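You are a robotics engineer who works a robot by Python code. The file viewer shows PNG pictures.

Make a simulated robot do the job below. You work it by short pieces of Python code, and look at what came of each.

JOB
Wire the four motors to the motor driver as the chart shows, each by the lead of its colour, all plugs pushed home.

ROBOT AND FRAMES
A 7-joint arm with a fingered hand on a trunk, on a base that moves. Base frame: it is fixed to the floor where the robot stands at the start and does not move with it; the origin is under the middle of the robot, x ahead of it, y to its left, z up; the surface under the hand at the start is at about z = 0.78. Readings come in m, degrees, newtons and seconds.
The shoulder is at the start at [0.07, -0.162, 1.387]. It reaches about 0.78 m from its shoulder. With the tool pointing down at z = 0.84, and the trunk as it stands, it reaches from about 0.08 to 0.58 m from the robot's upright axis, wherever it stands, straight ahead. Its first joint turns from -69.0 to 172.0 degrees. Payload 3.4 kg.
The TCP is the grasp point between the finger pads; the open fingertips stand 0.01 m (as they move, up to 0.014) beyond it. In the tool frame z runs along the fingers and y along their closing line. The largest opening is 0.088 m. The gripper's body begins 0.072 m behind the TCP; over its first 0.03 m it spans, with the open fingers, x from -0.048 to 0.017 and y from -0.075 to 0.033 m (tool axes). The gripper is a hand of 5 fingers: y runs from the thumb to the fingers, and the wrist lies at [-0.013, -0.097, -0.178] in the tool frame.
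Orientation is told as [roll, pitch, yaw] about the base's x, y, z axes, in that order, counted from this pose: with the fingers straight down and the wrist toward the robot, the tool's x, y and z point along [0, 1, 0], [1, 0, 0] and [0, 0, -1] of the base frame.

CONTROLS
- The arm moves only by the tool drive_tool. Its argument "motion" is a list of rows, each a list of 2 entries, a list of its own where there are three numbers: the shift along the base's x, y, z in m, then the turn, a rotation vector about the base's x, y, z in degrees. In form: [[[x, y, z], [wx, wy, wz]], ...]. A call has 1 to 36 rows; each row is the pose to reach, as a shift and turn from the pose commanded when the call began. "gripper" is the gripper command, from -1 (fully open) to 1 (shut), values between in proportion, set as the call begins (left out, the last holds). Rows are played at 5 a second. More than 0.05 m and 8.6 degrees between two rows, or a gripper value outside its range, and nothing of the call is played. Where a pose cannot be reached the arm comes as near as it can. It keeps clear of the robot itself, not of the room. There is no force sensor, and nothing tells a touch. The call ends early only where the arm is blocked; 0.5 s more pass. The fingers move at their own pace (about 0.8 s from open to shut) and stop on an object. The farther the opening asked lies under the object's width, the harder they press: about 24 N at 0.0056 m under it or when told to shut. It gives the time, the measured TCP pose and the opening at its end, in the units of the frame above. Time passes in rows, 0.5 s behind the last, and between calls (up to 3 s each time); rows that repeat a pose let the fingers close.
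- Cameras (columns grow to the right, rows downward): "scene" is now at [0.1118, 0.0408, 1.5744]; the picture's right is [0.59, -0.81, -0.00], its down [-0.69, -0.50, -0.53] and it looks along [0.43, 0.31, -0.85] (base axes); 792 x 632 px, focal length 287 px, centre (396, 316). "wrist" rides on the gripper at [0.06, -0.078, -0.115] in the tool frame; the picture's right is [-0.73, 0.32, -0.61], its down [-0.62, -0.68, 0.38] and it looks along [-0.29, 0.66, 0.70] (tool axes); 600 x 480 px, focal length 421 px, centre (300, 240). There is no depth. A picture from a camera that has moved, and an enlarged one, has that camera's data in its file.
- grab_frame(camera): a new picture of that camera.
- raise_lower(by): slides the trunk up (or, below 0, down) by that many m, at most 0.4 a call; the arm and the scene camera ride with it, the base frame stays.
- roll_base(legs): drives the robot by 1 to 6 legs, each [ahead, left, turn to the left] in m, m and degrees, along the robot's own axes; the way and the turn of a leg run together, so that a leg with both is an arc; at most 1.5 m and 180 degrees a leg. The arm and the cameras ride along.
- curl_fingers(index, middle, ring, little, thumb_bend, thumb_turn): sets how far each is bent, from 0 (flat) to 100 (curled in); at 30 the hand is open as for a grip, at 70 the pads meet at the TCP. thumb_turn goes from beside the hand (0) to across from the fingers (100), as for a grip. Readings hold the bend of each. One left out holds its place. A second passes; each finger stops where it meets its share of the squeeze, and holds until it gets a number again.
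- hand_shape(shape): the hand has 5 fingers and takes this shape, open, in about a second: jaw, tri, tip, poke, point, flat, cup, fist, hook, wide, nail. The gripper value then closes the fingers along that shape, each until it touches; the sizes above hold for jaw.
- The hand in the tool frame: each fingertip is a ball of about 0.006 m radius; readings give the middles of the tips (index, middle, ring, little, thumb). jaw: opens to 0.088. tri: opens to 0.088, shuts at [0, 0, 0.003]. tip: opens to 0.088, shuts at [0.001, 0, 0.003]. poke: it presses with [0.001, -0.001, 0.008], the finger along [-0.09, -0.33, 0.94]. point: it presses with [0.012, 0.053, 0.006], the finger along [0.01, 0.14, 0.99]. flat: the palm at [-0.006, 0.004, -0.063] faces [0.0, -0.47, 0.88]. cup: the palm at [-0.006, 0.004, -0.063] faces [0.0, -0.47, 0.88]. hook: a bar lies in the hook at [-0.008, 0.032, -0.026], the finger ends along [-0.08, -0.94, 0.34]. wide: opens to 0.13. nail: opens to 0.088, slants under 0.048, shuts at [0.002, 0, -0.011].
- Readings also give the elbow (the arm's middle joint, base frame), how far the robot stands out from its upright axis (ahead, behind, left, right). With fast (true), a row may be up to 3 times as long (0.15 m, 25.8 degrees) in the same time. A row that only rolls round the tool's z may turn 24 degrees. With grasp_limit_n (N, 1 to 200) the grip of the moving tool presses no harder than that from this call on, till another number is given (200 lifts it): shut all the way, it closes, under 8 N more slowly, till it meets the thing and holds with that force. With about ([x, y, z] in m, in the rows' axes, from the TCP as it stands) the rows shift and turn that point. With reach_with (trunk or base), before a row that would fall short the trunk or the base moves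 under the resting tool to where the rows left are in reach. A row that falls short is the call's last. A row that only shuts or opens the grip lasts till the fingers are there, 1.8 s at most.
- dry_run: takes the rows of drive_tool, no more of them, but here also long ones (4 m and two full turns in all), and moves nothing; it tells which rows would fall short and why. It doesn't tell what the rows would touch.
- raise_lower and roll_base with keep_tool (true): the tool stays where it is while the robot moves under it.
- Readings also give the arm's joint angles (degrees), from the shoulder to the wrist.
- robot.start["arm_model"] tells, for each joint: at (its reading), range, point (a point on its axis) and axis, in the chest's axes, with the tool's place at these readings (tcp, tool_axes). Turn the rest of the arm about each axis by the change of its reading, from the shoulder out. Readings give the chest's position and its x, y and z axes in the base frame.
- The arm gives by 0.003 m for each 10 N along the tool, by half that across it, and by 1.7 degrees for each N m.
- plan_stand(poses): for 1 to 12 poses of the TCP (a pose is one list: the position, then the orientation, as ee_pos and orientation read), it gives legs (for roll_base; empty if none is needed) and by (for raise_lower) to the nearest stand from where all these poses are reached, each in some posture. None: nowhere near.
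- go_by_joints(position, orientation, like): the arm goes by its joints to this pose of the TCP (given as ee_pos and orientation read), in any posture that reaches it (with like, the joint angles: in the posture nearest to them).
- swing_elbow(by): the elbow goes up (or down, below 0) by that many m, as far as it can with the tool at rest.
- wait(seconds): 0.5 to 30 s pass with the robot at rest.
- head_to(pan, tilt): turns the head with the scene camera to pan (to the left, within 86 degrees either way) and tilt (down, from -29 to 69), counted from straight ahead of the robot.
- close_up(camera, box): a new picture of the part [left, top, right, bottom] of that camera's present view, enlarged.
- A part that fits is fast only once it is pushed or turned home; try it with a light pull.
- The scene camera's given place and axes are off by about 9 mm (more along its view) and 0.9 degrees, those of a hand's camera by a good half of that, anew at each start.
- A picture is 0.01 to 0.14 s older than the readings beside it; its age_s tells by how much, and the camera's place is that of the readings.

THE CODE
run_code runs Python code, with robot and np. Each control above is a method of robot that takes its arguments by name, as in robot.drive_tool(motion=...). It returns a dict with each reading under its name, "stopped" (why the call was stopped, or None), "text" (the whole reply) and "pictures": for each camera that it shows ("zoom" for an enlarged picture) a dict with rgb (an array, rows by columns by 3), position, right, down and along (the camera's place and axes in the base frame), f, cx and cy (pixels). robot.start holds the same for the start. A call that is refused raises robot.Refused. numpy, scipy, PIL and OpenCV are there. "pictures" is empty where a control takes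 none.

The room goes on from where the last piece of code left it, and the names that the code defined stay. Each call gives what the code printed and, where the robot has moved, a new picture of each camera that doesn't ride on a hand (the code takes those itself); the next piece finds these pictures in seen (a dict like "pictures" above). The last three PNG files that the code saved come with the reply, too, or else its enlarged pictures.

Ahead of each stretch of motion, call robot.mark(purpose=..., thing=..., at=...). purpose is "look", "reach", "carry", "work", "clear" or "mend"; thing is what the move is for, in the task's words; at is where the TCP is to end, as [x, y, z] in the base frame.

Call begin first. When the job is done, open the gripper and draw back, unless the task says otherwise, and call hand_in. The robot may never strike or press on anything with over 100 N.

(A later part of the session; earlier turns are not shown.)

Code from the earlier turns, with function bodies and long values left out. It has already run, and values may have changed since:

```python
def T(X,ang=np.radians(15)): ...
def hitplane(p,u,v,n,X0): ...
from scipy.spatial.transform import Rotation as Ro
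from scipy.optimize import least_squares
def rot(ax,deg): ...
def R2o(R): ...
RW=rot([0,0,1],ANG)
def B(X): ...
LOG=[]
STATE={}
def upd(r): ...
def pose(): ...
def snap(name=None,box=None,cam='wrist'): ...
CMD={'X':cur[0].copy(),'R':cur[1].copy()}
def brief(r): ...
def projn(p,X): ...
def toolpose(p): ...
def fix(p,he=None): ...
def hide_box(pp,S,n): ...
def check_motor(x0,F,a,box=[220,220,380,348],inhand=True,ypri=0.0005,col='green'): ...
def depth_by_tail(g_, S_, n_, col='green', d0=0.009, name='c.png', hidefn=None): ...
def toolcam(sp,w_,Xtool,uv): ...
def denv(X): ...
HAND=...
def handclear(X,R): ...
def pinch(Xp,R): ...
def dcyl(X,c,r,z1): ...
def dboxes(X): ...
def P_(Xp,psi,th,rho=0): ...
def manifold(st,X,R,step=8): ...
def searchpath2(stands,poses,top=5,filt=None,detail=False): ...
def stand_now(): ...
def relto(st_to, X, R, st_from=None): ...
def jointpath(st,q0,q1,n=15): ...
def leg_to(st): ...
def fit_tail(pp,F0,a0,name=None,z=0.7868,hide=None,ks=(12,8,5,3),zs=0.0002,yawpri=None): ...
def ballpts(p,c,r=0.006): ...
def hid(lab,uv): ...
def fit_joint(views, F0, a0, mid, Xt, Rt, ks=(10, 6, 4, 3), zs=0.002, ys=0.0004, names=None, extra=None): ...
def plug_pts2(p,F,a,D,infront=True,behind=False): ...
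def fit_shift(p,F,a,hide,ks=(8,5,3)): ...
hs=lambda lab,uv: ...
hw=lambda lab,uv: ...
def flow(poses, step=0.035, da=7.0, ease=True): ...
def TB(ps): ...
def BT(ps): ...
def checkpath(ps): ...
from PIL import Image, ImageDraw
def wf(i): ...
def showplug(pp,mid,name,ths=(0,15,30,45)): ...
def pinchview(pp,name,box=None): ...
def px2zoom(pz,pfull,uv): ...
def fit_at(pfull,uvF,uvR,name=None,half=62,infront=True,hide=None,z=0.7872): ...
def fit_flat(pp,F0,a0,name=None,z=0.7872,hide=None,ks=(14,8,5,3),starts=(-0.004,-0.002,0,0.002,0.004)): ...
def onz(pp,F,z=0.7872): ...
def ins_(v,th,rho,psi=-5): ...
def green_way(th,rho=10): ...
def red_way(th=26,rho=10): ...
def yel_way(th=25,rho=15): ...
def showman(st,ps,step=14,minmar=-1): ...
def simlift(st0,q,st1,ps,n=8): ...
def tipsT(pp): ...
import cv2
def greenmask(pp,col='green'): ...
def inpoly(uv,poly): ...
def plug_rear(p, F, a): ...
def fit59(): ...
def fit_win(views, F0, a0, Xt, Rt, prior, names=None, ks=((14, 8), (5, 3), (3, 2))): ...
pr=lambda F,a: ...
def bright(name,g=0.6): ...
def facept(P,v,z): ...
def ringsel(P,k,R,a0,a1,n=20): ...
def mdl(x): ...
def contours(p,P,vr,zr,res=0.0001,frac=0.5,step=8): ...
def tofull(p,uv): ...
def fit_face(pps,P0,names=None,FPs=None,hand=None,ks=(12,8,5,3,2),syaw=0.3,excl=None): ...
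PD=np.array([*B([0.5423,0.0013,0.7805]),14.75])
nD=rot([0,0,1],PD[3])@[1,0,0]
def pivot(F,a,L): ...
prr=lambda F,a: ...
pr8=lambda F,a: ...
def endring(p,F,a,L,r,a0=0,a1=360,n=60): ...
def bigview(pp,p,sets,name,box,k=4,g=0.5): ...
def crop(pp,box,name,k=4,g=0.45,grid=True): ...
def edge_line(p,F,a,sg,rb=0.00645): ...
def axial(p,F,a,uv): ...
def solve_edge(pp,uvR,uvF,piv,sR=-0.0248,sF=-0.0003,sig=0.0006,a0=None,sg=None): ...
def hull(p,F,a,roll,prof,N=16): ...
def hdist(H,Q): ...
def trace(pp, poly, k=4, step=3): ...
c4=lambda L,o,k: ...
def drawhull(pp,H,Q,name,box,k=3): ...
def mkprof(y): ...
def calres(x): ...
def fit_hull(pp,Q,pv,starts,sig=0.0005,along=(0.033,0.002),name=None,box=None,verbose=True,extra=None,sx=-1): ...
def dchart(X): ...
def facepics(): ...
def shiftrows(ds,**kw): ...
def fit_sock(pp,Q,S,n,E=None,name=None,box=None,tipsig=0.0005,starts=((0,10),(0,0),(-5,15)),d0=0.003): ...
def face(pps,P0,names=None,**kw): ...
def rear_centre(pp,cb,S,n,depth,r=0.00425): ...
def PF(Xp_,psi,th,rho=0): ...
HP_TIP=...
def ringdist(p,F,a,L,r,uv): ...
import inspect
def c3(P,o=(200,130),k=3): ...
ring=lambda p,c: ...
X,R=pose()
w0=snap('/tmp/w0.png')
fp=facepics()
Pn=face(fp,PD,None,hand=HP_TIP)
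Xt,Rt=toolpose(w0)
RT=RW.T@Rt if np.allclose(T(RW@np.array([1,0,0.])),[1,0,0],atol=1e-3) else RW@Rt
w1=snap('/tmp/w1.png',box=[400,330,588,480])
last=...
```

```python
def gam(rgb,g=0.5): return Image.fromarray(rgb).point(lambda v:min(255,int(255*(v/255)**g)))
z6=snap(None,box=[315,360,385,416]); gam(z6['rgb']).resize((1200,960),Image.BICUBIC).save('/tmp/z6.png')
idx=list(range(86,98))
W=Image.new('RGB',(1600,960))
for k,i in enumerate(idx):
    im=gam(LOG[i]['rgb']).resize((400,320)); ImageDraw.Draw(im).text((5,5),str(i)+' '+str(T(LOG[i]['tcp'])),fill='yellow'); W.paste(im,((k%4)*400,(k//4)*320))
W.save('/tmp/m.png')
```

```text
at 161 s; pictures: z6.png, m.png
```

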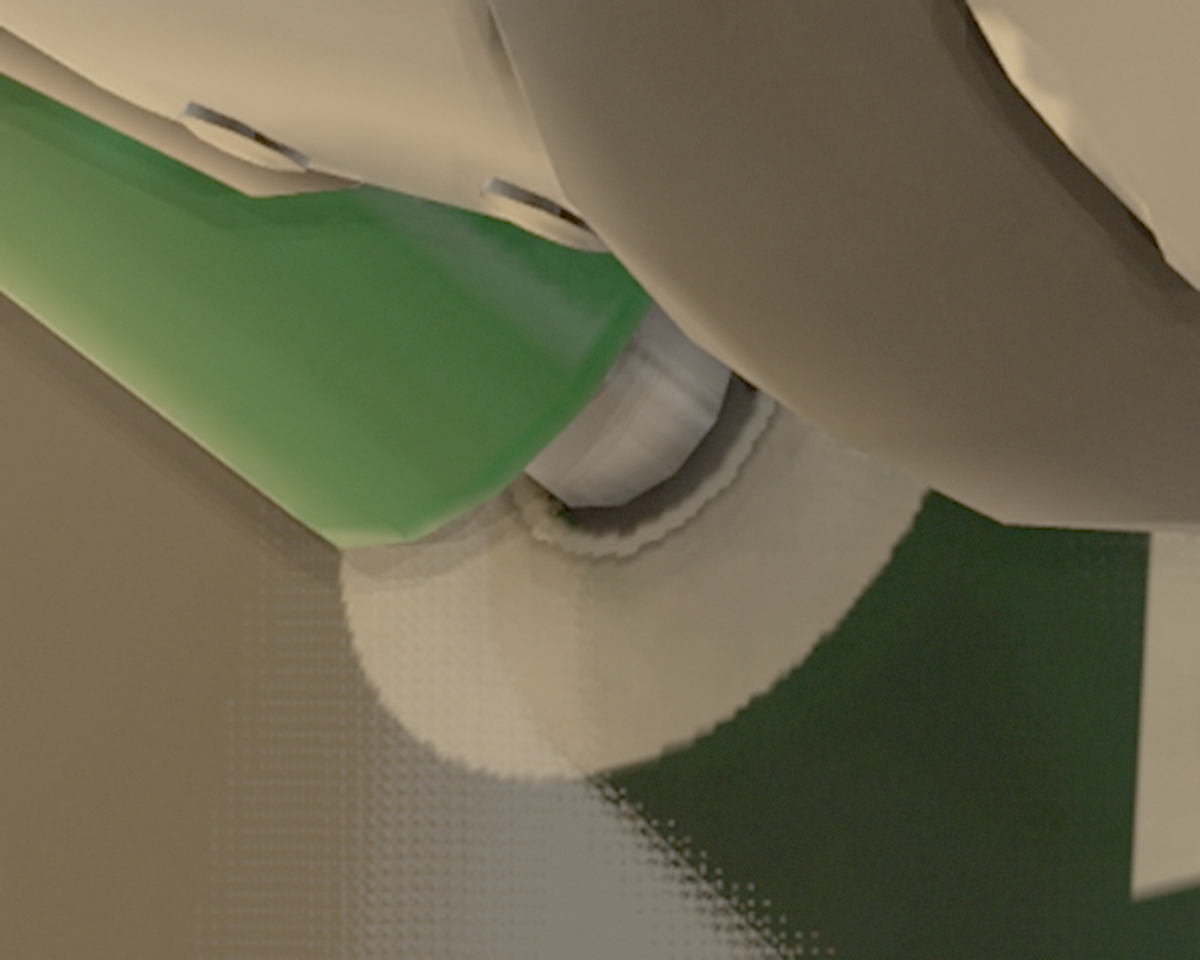

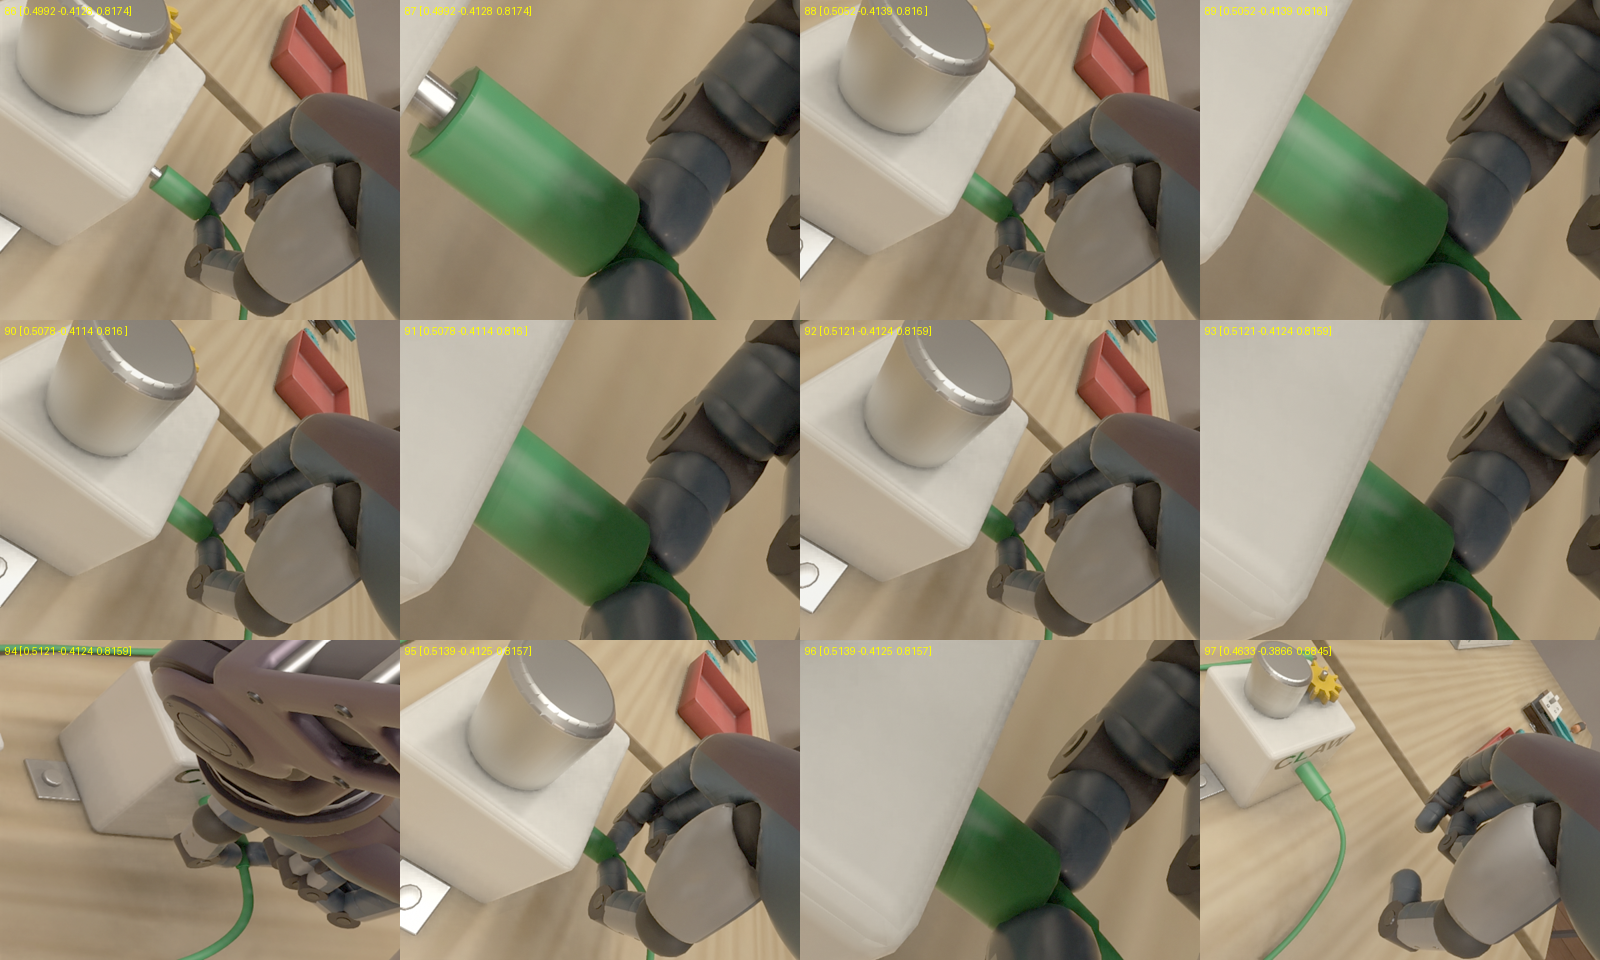

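```python
p=fix(z6); nF=rot([0,0,1],Pn[3])@np.array([1,0,0]); lF=np.cross([0,0,1],nF); S=facept(Pn,0.024,0.045)
def onface(L): 
    X=np.array([hitplane(p,u,v,nF,S) for u,v in L]); return np.c_[(X-S)@lF,X[:,2]-S[2]]*1000
def circ(P,r=None):
    f=(lambda x:np.hypot(*(P-x[:2]).T)-x[2]) if r is None else (lambda x:np.hypot(*(P-x[:2]).T)-r)
    s=least_squares(f,[0,0,3.]); return s.x.round(2),np.std(s.fun).round(3)
pin=np.array([(575,507),(620,505),(675,473),(717,421),(732,373)])/2
hole=np.array([(565,522),(585,534),(620,534),(660,515),(700,480),(735,440),(757,395)])/2
ring2=np.array([(515,505),(535,537),(570,555),(620,558),(680,528),(740,470),(777,410)])/2
big=np.array([(341,570),(355,660),(400,725),(470,768),(550,780),(650,757),(750,705),(850,610),(900,545),(928,492)])/2
for n_,L in (('pin',pin),('hole',hole),('r2',ring2),('big',big)):
    P=onface(L); print(n_,P.round(2).tolist(),circ(P))
for r_ in (2.0,2.5,2.75,3.0): print(r_,circ(onface(pin),r_))
```

```text
pin [[-1.7, -2.0], [-1.99, -0.74], [-1.58, 0.69], [-0.58, 1.69], [0.53, 1.96]] (array([ 0.72, -0.74,  2.72]), np.float64(0.019))
hole [[-2.01, -2.23], [-2.46, -1.62], [-2.72, -0.64], [-2.53, 0.4], [-1.95, 1.4], [-1.2, 2.24], [-0.22, 2.71]] (array([ 0.57, -0.44,  3.21]), np.float64(0.059))
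r2 [[-1.2, -3.71], [-2.17, -3.02], [-2.88, -1.97], [-3.32, -0.56], [-3.0, 0.99], [-1.99, 2.46], [-0.75, 3.3]] (array([ 0.56, -0.33,  3.82]), np.float64(0.034))
big [[-1.56, -8.53], [-3.98, -7.72], [-5.92, -6.15], [-7.44, -4.0], [-8.24, -1.75], [-8.33, 0.87], [-7.75, 3.37], [-6.15, 5.74], [-4.94, 6.89], [-3.86, 7.5]] (array([ 0.25, -0.09,  8.66]), np.float64(0.034))
2.0 (array([-0.06, -0.29,  3.  ]), np.float64(0.212))
2.5 (array([ 0.48, -0.6 ,  3.  ]), np.float64(0.057))
2.75 (array([ 0.75, -0.76,  3.  ]), np.float64(0.02))
3.0 (array([ 1.02, -0.91,  3.  ]), np.float64(0.06))
at 161 s; pictures: none, as the robot has not moved
```

```python
def turnrows(rows,about=None,**kw):
    # rows: (table shift, table rotvec deg) from the commanded pose, turning about the point `about` (tool frame)
    X0,R0=CMD['X'].copy(),CMD['R'].copy(); ab=np.zeros(3) if about is None else R0@np.array(about); out=[]
    for d,w in rows:
        dR=Ro.from_rotvec(np.radians(B(w))).as_matrix(); dX=B(d)+ab-dR@ab; out.append([[float(v) for v in dX],[float(v) for v in B(w)]])
    r=upd(robot.drive_tool(motion=out,**kw)); brief(r); CMD['X']=X0+dX; CMD['R']=dR@R0; return r
print(B([1,0,0]),B([0,1,0]))
dR=Ro.from_rotvec(np.radians(B([0,-5,0]))).as_matrix(); print(R2o(dR@CMD['R']),R2o(CMD['R']))
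r=turnrows([([0,0.0012,-0.001],[0,-1.5,0]),([0,0.0024,-0.002],[0,-3,0]),([0,0.0036,-0.003],[0,-4.5,0])],about=[0.002,-0.002,0.003])
z4=snap(None,box=[230,290,400,426]); print(tipsT(z4),z4['tips'][[0,4]],T(CMD['X']),T(toolpose(z4)[0]))
gam(z4['rgb']).resize((1200,960),Image.BICUBIC).save('/tmp/z4.png')
```

```text
[0.9659 0.2588 0.    ] [-0.2588  0.9659  0.    ]
[-11.7323  -9.8591 105.6919] [ -6.6572  -9.8815 104.8214]
t 161.9 stopped None tcp(T) [0.5085 0.0292 0.8286] ori [-11.2, -10.2, 105.4] w 0.0001 q [38.0, 50.5, -79.9, 85.1, 14.5, -13.8, 35.5]
   elbow(T) [ 0.4713 -0.3066  1.1374] base [0.0981, -0.2015, 64.7] chest z 1.3065 bend [71.0, 100.0, 100.0, 100.0, 70.0, 100.0]
(array([0.5062, 0.0307, 0.8253]), array([0.5067, 0.0239, 0.8251])) [[ 0.0033  0.      0.003 ]
 [ 0.0027 -0.0067  0.0021]] [0.5143 0.0315 0.8266] [0.5089 0.0301 0.8288]
at 162 s; pictures: scene, z4.png
```

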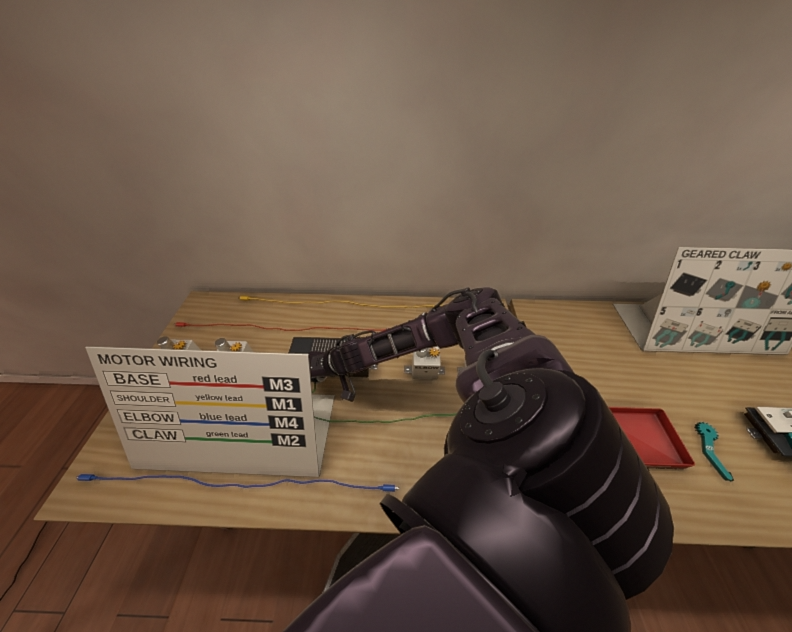

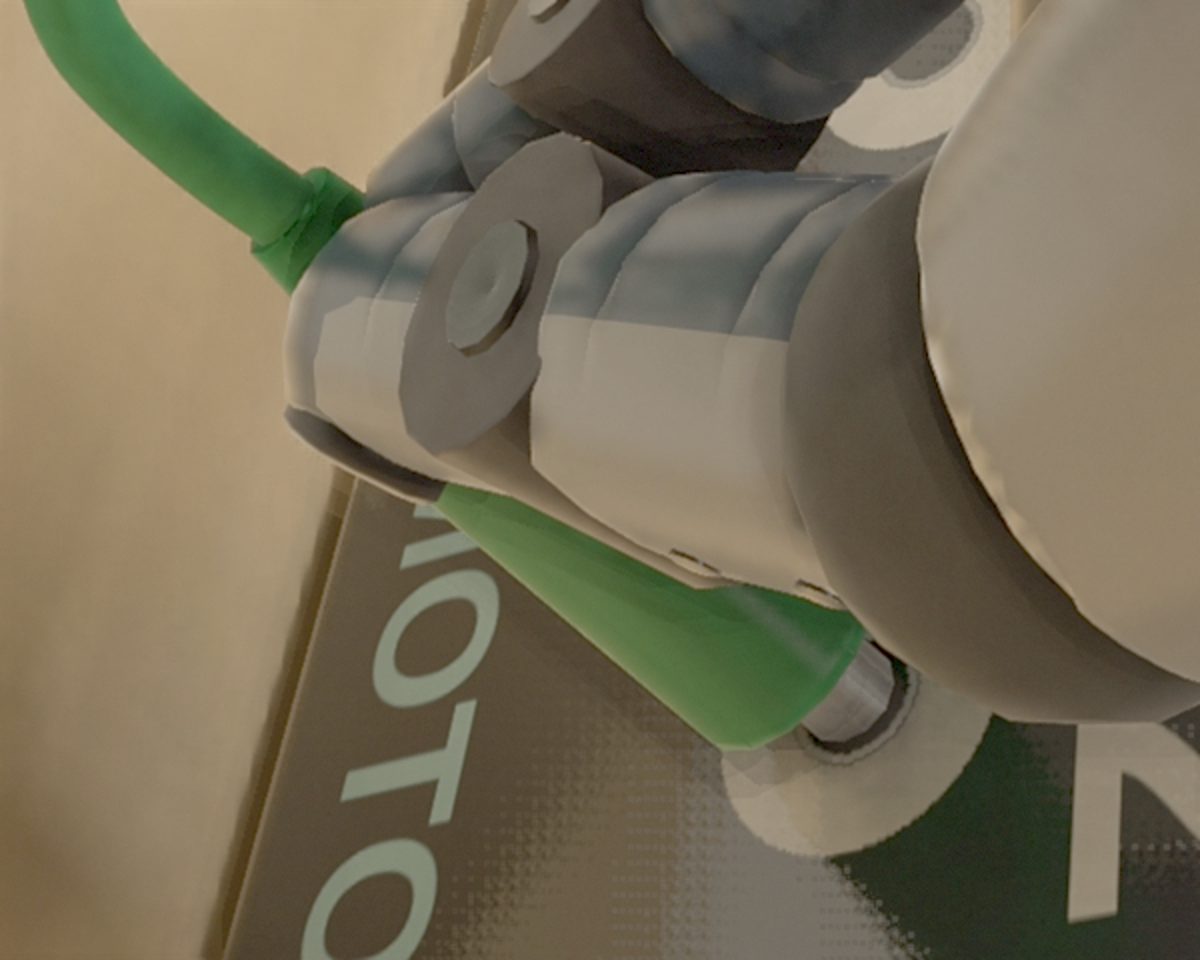

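```python
fp=facepics(); Pn=face(fp,PD,None,hand=HP_TIP)
S2n=facept(Pn,0.024,0.045); print(T(S2n))
Q4=np.vstack([trace(z4,np.array(L)/2,k=3) for L in ([(442,505),(720,745)],[(726,749),(755,747),(800,722),(838,682),(862,640)])])
E4=np.array([(305,177),(318,167),(330,175),(322,210),(290,243),(256,256),(251,240)])/2
F,a=fit_sock(z4,Q4,S2n,nD,E4,tipsig=0.0005,name='/tmp/a4.png',box=[100,70,520,420],starts=((0,10),(0,0),(8,-6)))
print('rear',T(F-0.026*a),'boot6',T(F-0.032*a))
z6=snap(None,box=[315,360,385,416]); gam(z6['rgb']).resize((1200,960),Image.BICUBIC).save('/tmp/z6.png')
```

```text
face [0.5406 0.0015 0.7809] 14.66 n [59, 201, 14] med 0.34 sd mm [0.04 0.05 0.05]
[0.5408 0.0255 0.8259]
cost 6.34 tip depth/left/up mm [ 2.9  0.2 -0.3] yaw/pitch [-2.   5.7]
cost 6.34 tip depth/left/up mm [ 2.9  0.2 -0.3] yaw/pitch [-2.   5.7]
cost 6.34 tip depth/left/up mm [ 2.9  0.2 -0.3] yaw/pitch [-2.   5.7]
rear [0.5089 0.0271 0.8221] boot6 [0.5029 0.0273 0.8215]
at 162 s; pictures: a4.png, z6.png
```

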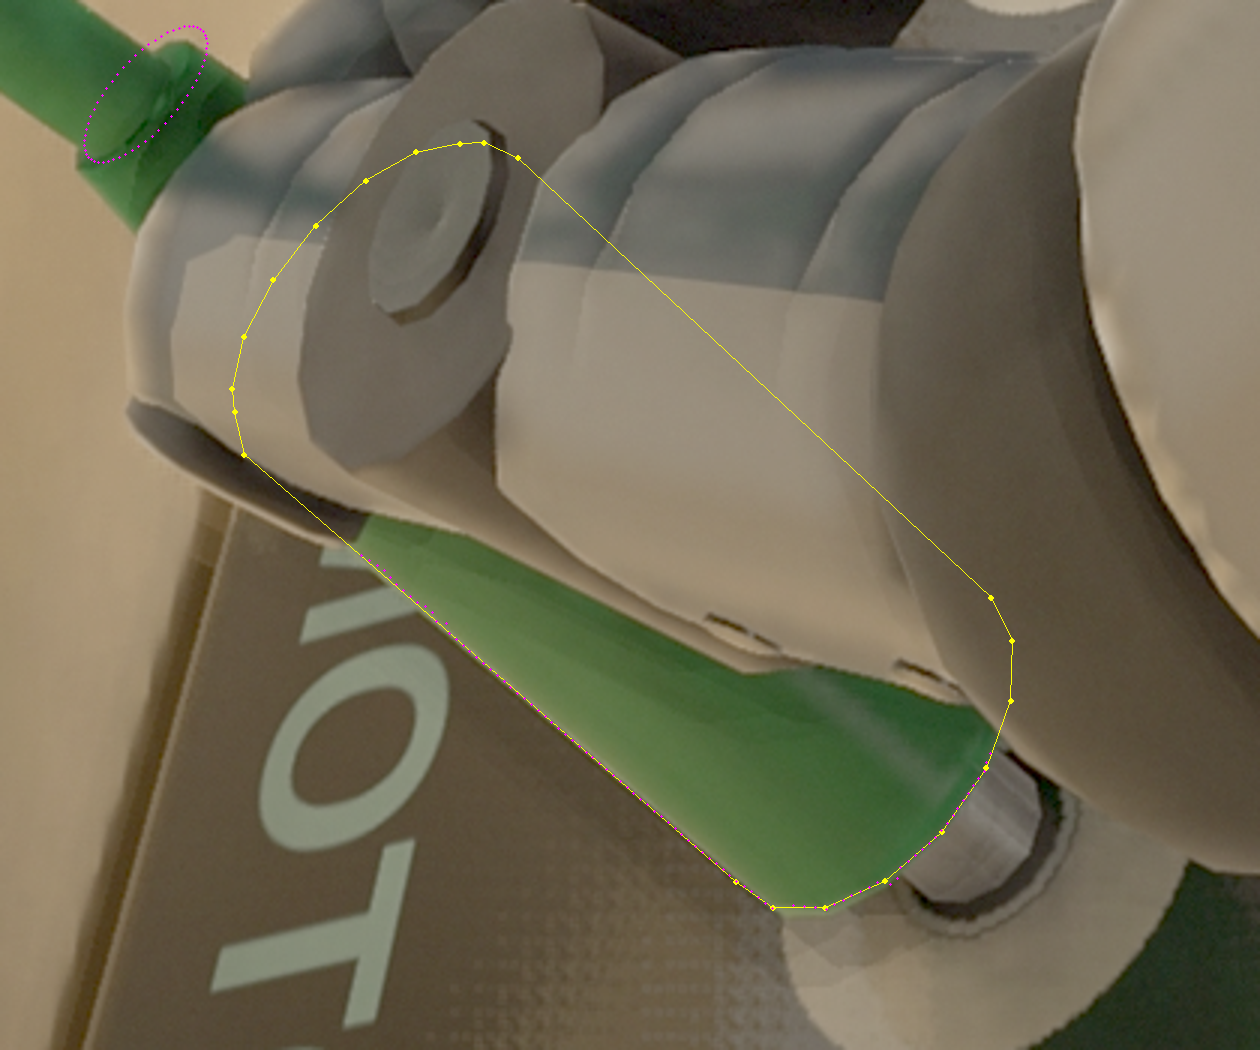

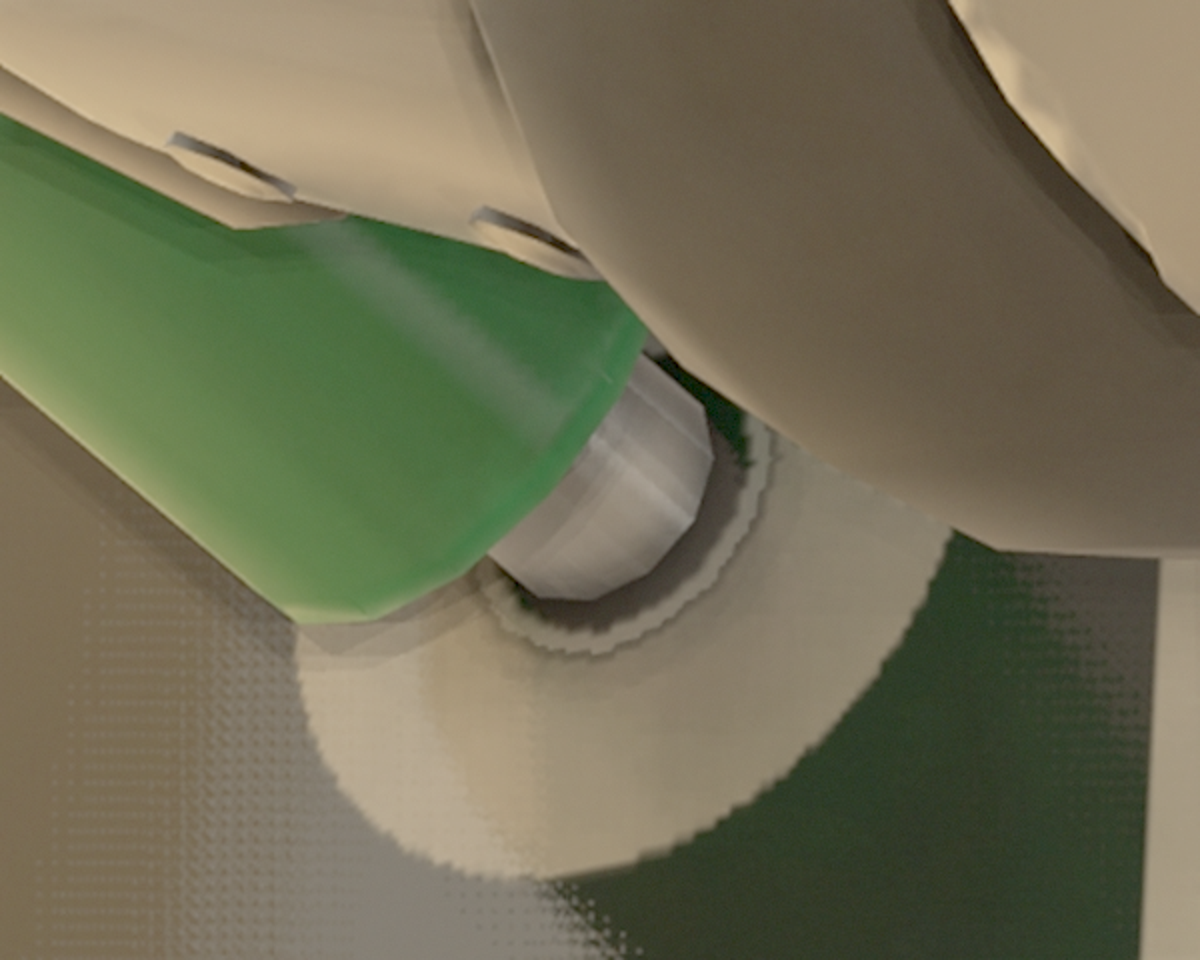

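```python
p=fix(z6); nF=rot([0,0,1],Pn[3])@np.array([1,0,0]); lF=np.cross([0,0,1],nF); S=facept(Pn,0.024,0.045)
pin=np.array([(537,596),(590,601),(648,573),(696,517),(713,455),(703,405)])/2
hole=np.array([(515,600),(545,622),(590,632),(640,612),(700,565),(735,510),(752,450),(745,415)])/2
ring2=np.array([(478,585),(505,625),(550,650),(600,655),(670,622),(735,555),(768,485),(775,435)])/2
big=np.array([(297,650),(312,740),(370,820),(450,865),(540,880),(660,853),(780,785),(870,688),(925,595),(950,535)])/2
for n_,L in (('pin',pin),('hole',hole),('r2',ring2),('big',big)):
    P=onface(L); print(n_,P.round(2).tolist(),circ(P))
print(circ(onface(pin),2.75))
# the same rings on an empty socket
print([ (i,round(pp['f']),round(pp['cx']),round(pp['cy']),T(pp['tcp'])) for i,pp in enumerate(LOG) if 98<=i<185 and pp['cam']=='wrist' and pp['f']>1000][:60])
```

```text
pin [[-1.67, -2.23], [-2.08, -0.82], [-1.72, 0.6], [-0.61, 1.68], [0.83, 1.96], [2.15, 1.56]] (array([ 0.67, -0.77,  2.75]), np.float64(0.011))
hole [[-1.64, -2.79], [-2.35, -1.93], [-2.84, -0.73], [-2.62, 0.51], [-1.81, 1.92], [-0.66, 2.67], [0.73, 2.95], [1.64, 2.68]] (array([ 0.49, -0.36,  3.26]), np.float64(0.042))
r2 [[-1.06, -3.83], [-2.2, -2.98], [-3.06, -1.71], [-3.45, -0.4], [-3.02, 1.3], [-1.75, 2.78], [-0.23, 3.45], [0.97, 3.5]] (array([ 0.44, -0.3 ,  3.81]), np.float64(0.038))
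big [[-1.67, -8.51], [-3.98, -7.73], [-6.22, -5.87], [-7.66, -3.61], [-8.43, -1.26], [-8.37, 1.67], [-7.38, 4.45], [-5.59, 6.43], [-3.71, 7.58], [-2.43, 8.08]] (array([ 0.05, -0.08,  8.58]), np.float64(0.062))
(array([ 0.67, -0.77,  3.  ]), np.float64(0.011))
[(99, 1942, 909, 425, array([ 0.4633, -0.3866,  0.8845])), (100, 2104, 1050, 1200, array([ 0.4633, -0.3866,  0.8845])), (104, 2295, 1254, -436, array([ 0.6596, -0.4916,  0.9882])), (105, 2525, 1560, 1380, array([ 0.6596, -0.4916,  0.9882])), (108, 1942, 692, -277, array([ 0.6612, -0.4919,  0.8734])), (114, 1262, 300, -60, array([ 0.6632, -0.4864,  0.8126])), (115, 1262, 300, 0, array([ 0.6661, -0.4862,  0.7917])), (117, 1262, 300, 0, array([ 0.6661, -0.4862,  0.7917])), (118, 1262, 300, 0, array([ 0.6651, -0.4858,  0.7929])), (120, 1262, 300, 0, array([ 0.663 , -0.4859,  0.793 ])), (121, 1262, 300, 0, array([ 0.6701, -0.4872,  0.7916])), (123, 1262, 300, 0, array([ 0.6677, -0.4856,  0.791 ])), (125, 1262, 300, 0, array([ 0.6675, -0.4884,  0.7982])), (127, 1329, 221, -158, array([ 0.6675, -0.4884,  0.7982])), (130, 1262, 300, 0, array([ 0.6631, -0.4887,  0.7904])), (132, 1262, 300, 0, array([ 0.6633, -0.4893,  0.792 ])), (134, 1262, 300, 0, array([ 0.6631, -0.4898,  0.8029])), (136, 2104, 50, -400, array([ 0.6631, -0.4898,  0.8029])), (139, 1063, 123, 530, array([ 0.4743, -0.0497,  0.8619])), (145, 1804, 129, 86, array([ 0.4745, -0.0497,  0.8622])), (146, 1804, 150, -343, array([ 0.4745, -0.0497,  0.8622])), (147, 1578, 0, -420, array([ 0.4745, -0.0497,  0.8622])), (150, 2036, 682, -343, array([ 0.6102, -0.2393,  0.9263])), (151, 2036, 905, 615, array([ 0.6102, -0.2393,  0.9263])), (152, 2036, 150, -24, array([ 0.6102, -0.2393,  0.9263])), (154, 1804, 429, -129, array([ 0.6727, -0.2798,  0.8074])), (156, 1804, 257, -129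, array([ 0.6741, -0.2779,  0.778 ])), (157, 1804, 171, -214, array([ 0.6745, -0.278 ,  0.7782])), (158, 1804, 171, -214, array([ 0.6753, -0.2753,  0.8094])), (161, 1804, 171, -214, array([ 0.4894, -0.0279,  0.8274])), (164, 1262, 180, 180, array([ 0.4894, -0.0279,  0.8274])), (167, 2295, 54, 491, array([ 0.4997, -0.0077,  0.9454])), (174, 1804, 171, -214, array([0.4986, 0.0302, 0.8181])), (175, 2525, 90, -330, array([0.4986, 0.0302, 0.8181])), (178, 2525, 90, -330, array([0.4901, 0.019 , 0.8207])), (179, 1578, 206, 19, array([0.4901, 0.019 , 0.8207])), (180, 1836, 285, -567, array([0.4901, 0.019 , 0.8207])), (181, 2525, 90, -330, array([0.5062, 0.028 , 0.821 ])), (183, 1804, 364, -214, array([0.5062, 0.028 , 0.821 ])), (184, 1804, 386, -549, array([0.5062, 0.028 , 0.821 ]))]
at 162 s; pictures: none, as the robot has not moved
```

```python
C=S+lF*0.00067+np.array([0,0,-0.00077])
Q6=np.vstack([trace(z6,np.array(L)/2,k=3) for L in ([(5,380),(290,614)],[(300,622),(365,618),(455,578),(545,500),(610,410),(643,335)])])
F,a=fit_sock(z6,Q6,C,nF,None,tipsig=0.00005,name='/tmp/a4.png',box=[0,100,400,400],starts=((0,10),(0,0),(8,-6)))
F,a=fit_sock(z4,Q4,C,nF,E4,tipsig=0.00005,starts=((0,10),(0,0),(8,-6)))
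F,a=fit_sock(z4,Q4,C,nF,None,tipsig=0.00005,starts=((0,10),(0,0),(8,-6)))
print('rear',T(F-0.026*a))
for i in (177,179,180): gam(LOG[i]['rgb']).save(f'/tmp/l{i}.png')
W=Image.new('RGB',(1200,960))
for k,i in enumerate((178,179,180,164)): W.paste(gam(LOG[i]['rgb']).resize((600,480)),((k%2)*600,(k//2)*480))
W.save('/tmp/m.png')
```

```text
cost 8.45 tip depth/left/up mm [ 4.4 -0.5  0.8] yaw/pitch [-5.9 11.3]
cost 8.45 tip depth/left/up mm [ 4.4 -0.5  0.8] yaw/pitch [-5.9 11.3]
cost 8.45 tip depth/left/up mm [ 4.4 -0.5  0.8] yaw/pitch [-5.9 11.3]
cost 7.20 tip depth/left/up mm [ 3.3 -0.2  0.2] yaw/pitch [-1.9  5.9]
cost 7.20 tip depth/left/up mm [ 3.3 -0.2  0.2] yaw/pitch [-1.9  5.9]
cost 7.20 tip depth/left/up mm [ 3.3 -0.2  0.2] yaw/pitch [-1.9  5.9]
cost 6.42 tip depth/left/up mm [ 3.2 -0.2  0.2] yaw/pitch [-1.7  5.6]
cost 6.42 tip depth/left/up mm [ 3.2 -0.2  0.2] yaw/pitch [-1.7  5.6]
cost 6.42 tip depth/left/up mm [ 3.2 -0.2  0.2] yaw/pitch [-1.7  5.6]
rear [0.5092 0.0273 0.8219]
at 162 s; pictures: l179.png, l180.png, m.png
```

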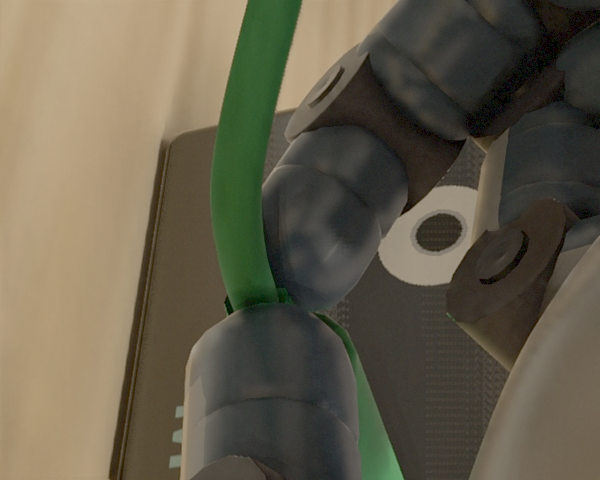

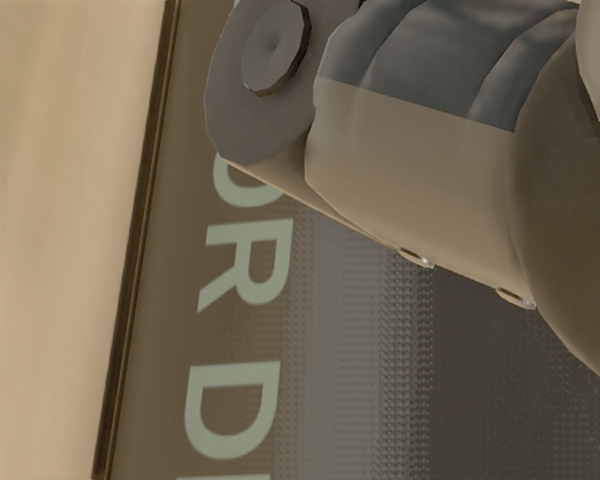

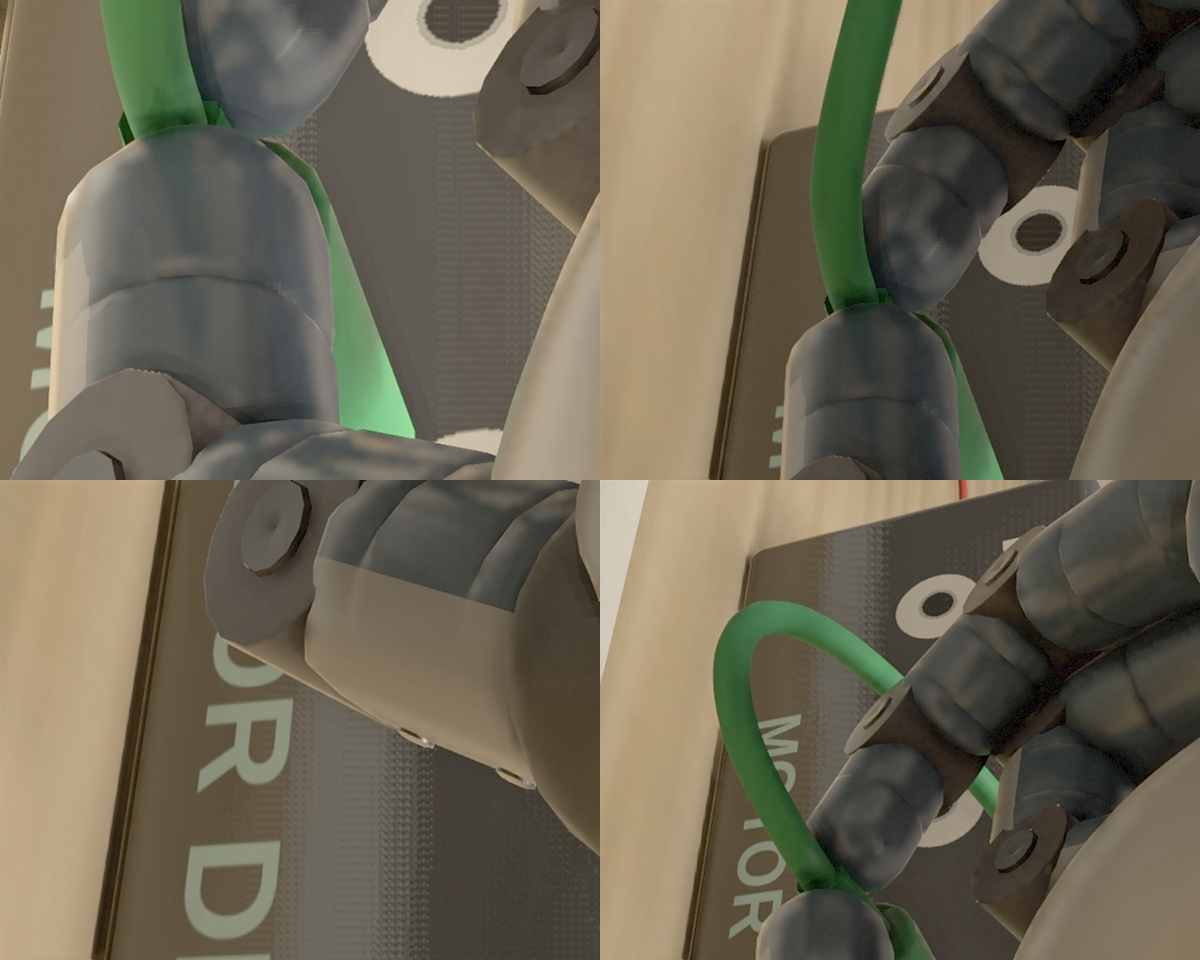

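```python
def ringedges(pp,P,v,r,k=3,n=72):
    p=fix(pp); n_=rot([0,0,1],P[3])@np.array([1,0,0]); l_=np.cross([0,0,1],n_); S_=facept(P,v,0.045); t=np.arange(n)*2*np.pi/n
    dv=np.cos(t)[:,None]*l_+np.sin(t)[:,None]*np.array([0,0,1.])
    G=pp['rgb'].astype(float).mean(2); from scipy.ndimage import map_coordinates
    rs=np.linspace(0.0005,0.011,211); out=[]
    for d in dv:
        uv=projn(p,S_+rs[:,None]*d); out.append(map_coordinates(G,[uv[:,1],uv[:,0]],order=1,cval=0))
    return np.array(out),rs
def rectify(pp,P,v,half=0.011,N=440):
    p=fix(pp); n_=rot([0,0,1],P[3])@np.array([1,0,0]); l_=np.cross([0,0,1],n_); S_=facept(P,v,0.045)
    g=np.linspace(half,-half,N); X=S_+g[None,:,None]*l_+g[:,None,None]*np.array([0,0,1.])
    uv=projn(p,X.reshape(-1,3)).reshape(N,N,2).astype(np.float32)
    im=gam(cv2.remap(pp['rgb'],uv[...,0],uv[...,1],cv2.INTER_CUBIC)); d=ImageDraw.Draw(im); d.line([N/2,0,N/2,N],fill='cyan'); d.line([0,N/2,N,N/2],fill='cyan'); return im
W=Image.new('RGB',(1320,880))
for k,(pp,P,v) in enumerate([(LOG[179],PD,0.072),(LOG[145],PD,0.024),(LOG[146],PD,-0.024),(LOG[164],PD,0.072),(LOG[147],PD,-0.024),(z6,Pn,0.024)]):
    W.paste(rectify(pp,P,v),((k%3)*440,(k//3)*440))
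W.save('/tmp/m.png')
```

```text
at 162 s; pictures: m.png
```

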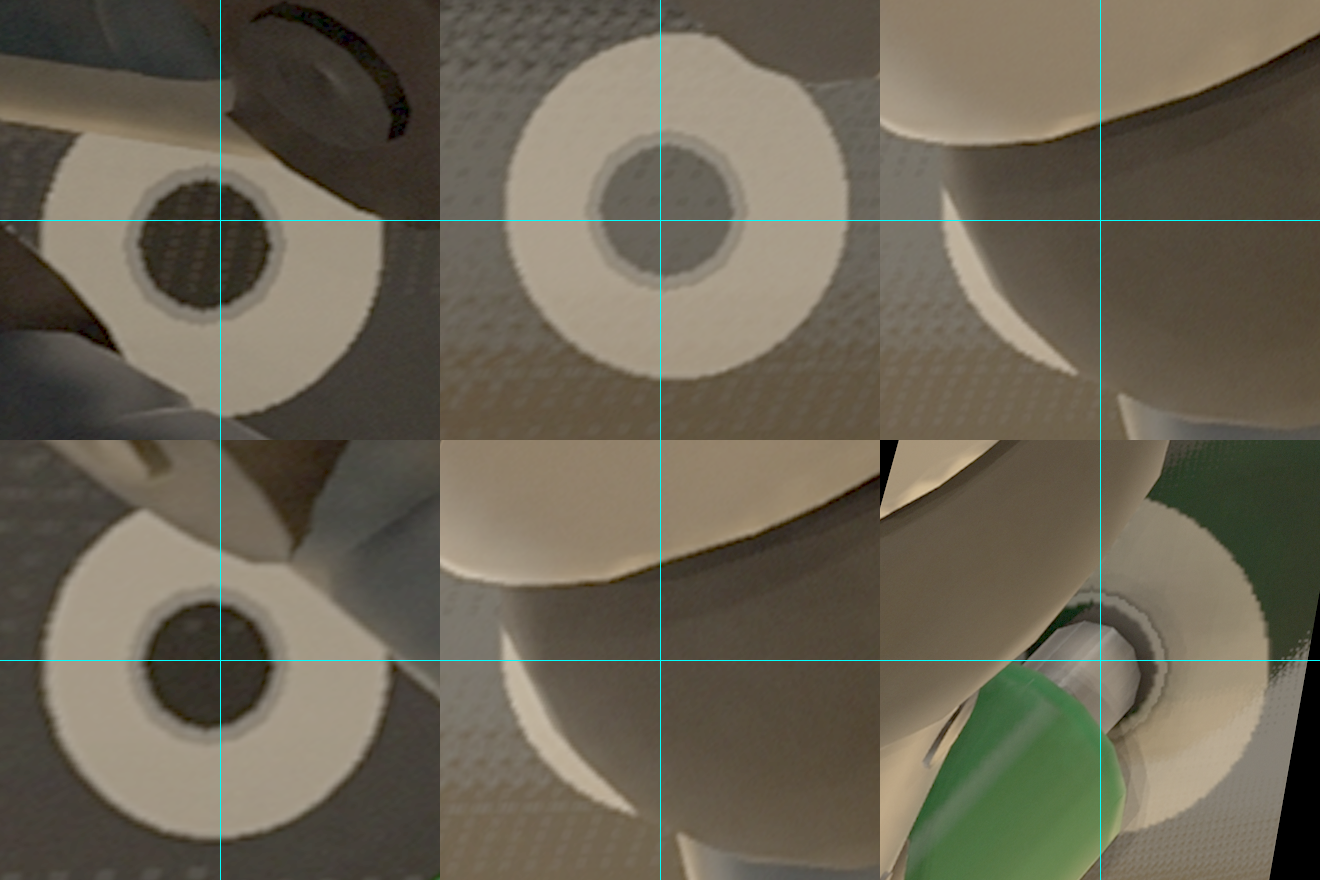

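```python
r=shiftrows([[0.001,-0.0008,0.001],[0.002,-0.0016,0.002],[0.0035,-0.002,0.0025],[0.005,-0.002,0.0025]])
z4=snap(None,box=[230,290,400,426]); print(tipsT(z4),z4['tips'][[0,4]],T(CMD['X']),T(toolpose(z4)[0]))
gam(z4['rgb']).resize((1200,960),Image.BICUBIC).save('/tmp/z4.png')
fp=facepics(); Pn=face(fp,PD,None,hand=HP_TIP)
```

```text
t 163.0 stopped None tcp(T) [0.51   0.0292 0.8302] ori [-11.0, -10.0, 106.0] w 0.0001 q [39.3, 50.7, -81.6, 84.9, 15.8, -13.2, 35.1]
   elbow(T) [ 0.4713 -0.3094  1.1384] base [0.098, -0.2015, 64.7] chest z 1.3063 bend [71.0, 100.0, 100.0, 100.0, 70.0, 100.0]
(array([0.5074, 0.0307, 0.8269]), array([0.508 , 0.0261, 0.8256])) [[ 0.0033  0.      0.003 ]
 [ 0.0029 -0.0048  0.0035]] [0.5193 0.0295 0.8291] [0.5101 0.0301 0.8304]
face [0.5416 0.0015 0.7815] 14.85 n [65, 205, 16] med 0.36 sd mm [0.04 0.05 0.04]
at 163 s; pictures: scene, z4.png
```

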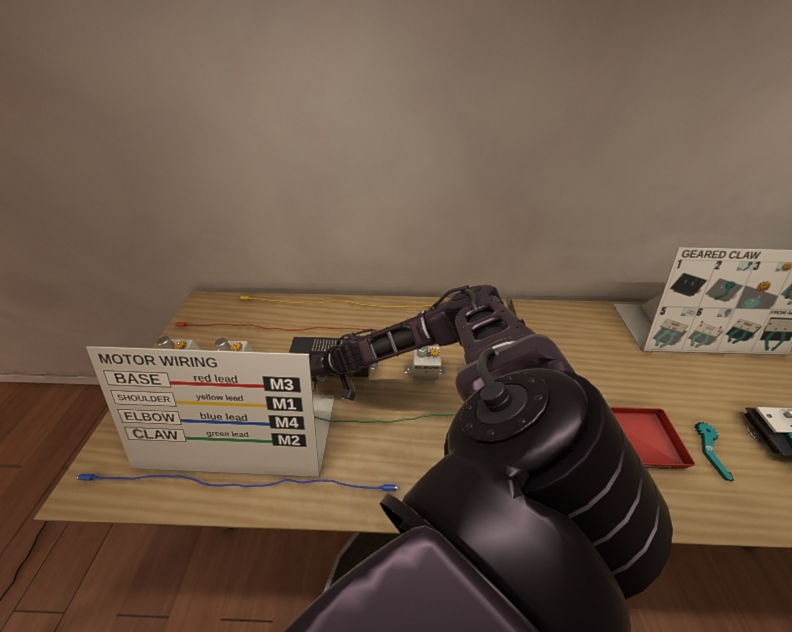

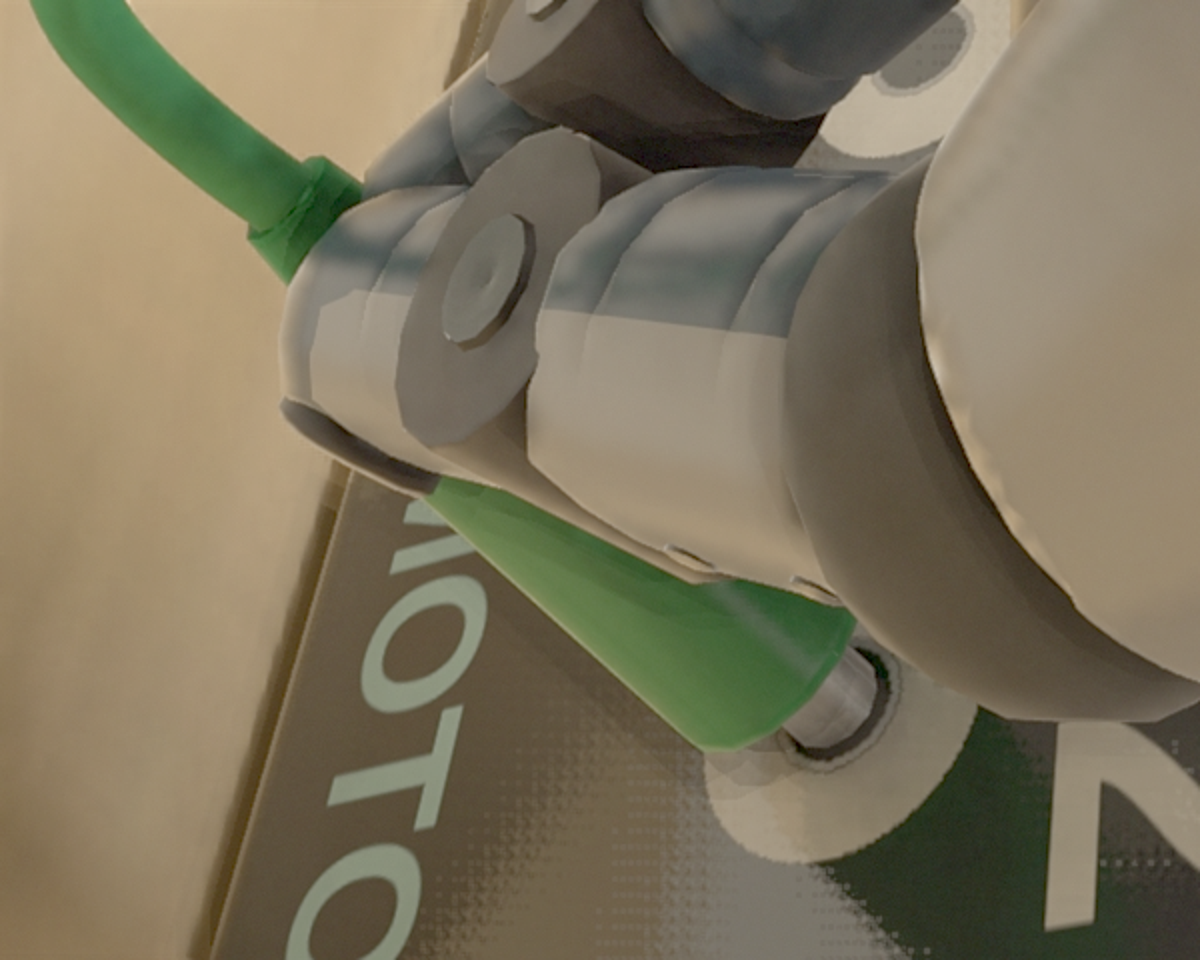

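```python
print(STATE['fingertips']); print({k:STATE[k] for k in STATE if 'chest' in k or 'elbow' in k})
w2=snap(None,box=[400,330,588,480]); W=Image.new('RGB',(1200,480)); W.paste(gam(w1['rgb']),(0,0)); W.paste(gam(w2['rgb']),(600,0)); W.save('/tmp/m.png')
w0=snap('/tmp/w0.png'); bright('/tmp/w0.png')
s2=snap('/tmp/s2.png',box=[280,260,540,468],cam='scene'); bright('/tmp/s2.png')
print(robot.start['text'][:1500])
```

```text
[[0.0033, 0.0, 0.003], [-0.0066, -0.0026, -0.0483], [-0.0207, -0.0044, -0.0542], [-0.0301, -0.0052, -0.0581], [0.0029, -0.0048, 0.0035]]
{'elbow': [0.5353, -0.1769, 1.1384], 'chest position': [0.0968, -0.2048, 1.3063], 'chest axes': [[0.4256, 0.9049, 0.0015], [-0.9049, 0.4256, -0.0002], [-0.0008, -0.0013, 1.0]]}
time_s: 0.0
ee_pos: [0.4598, -0.3712, 1.1461]
orientation: [0.1, 0.1, 0.0]
gripper_width: 0.0877
shape: jaw
bend: [30.0, 30.0, 30.0, 30.0, 30.0, 97.0]
fingertips: [[0.0048, 0.0492, 0.0027], [-0.0087, 0.0495, 0.0027], [-0.0232, 0.0501, -0.0001], [-0.0359, 0.0483, -0.0163], [-0.0008, -0.05, 0.0007]]
joint angles: [-31.2, 112.2, 1.8, 111.5, 60.9, -25.2, 55.6]
elbow: [0.1554, -0.4446, 1.4703]
trunk travel left (down, up): [-0.873, 0.067]
robot x, y, heading: [0.0004, 0.0, -0.3]
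stands out: [0.523, 0.261, 0.261, 0.522]
chest position: [-0.0006, -0.0023, 1.3875]
chest axes: [[1.0, 0.0, -0.0003], [0.0, 1.0, 0.0023], [0.0003, -0.0023, 1.0]]
head pan, tilt: [35.9, 58.0]
at 163 s; pictures: m.png, w0.png, s2.png
```

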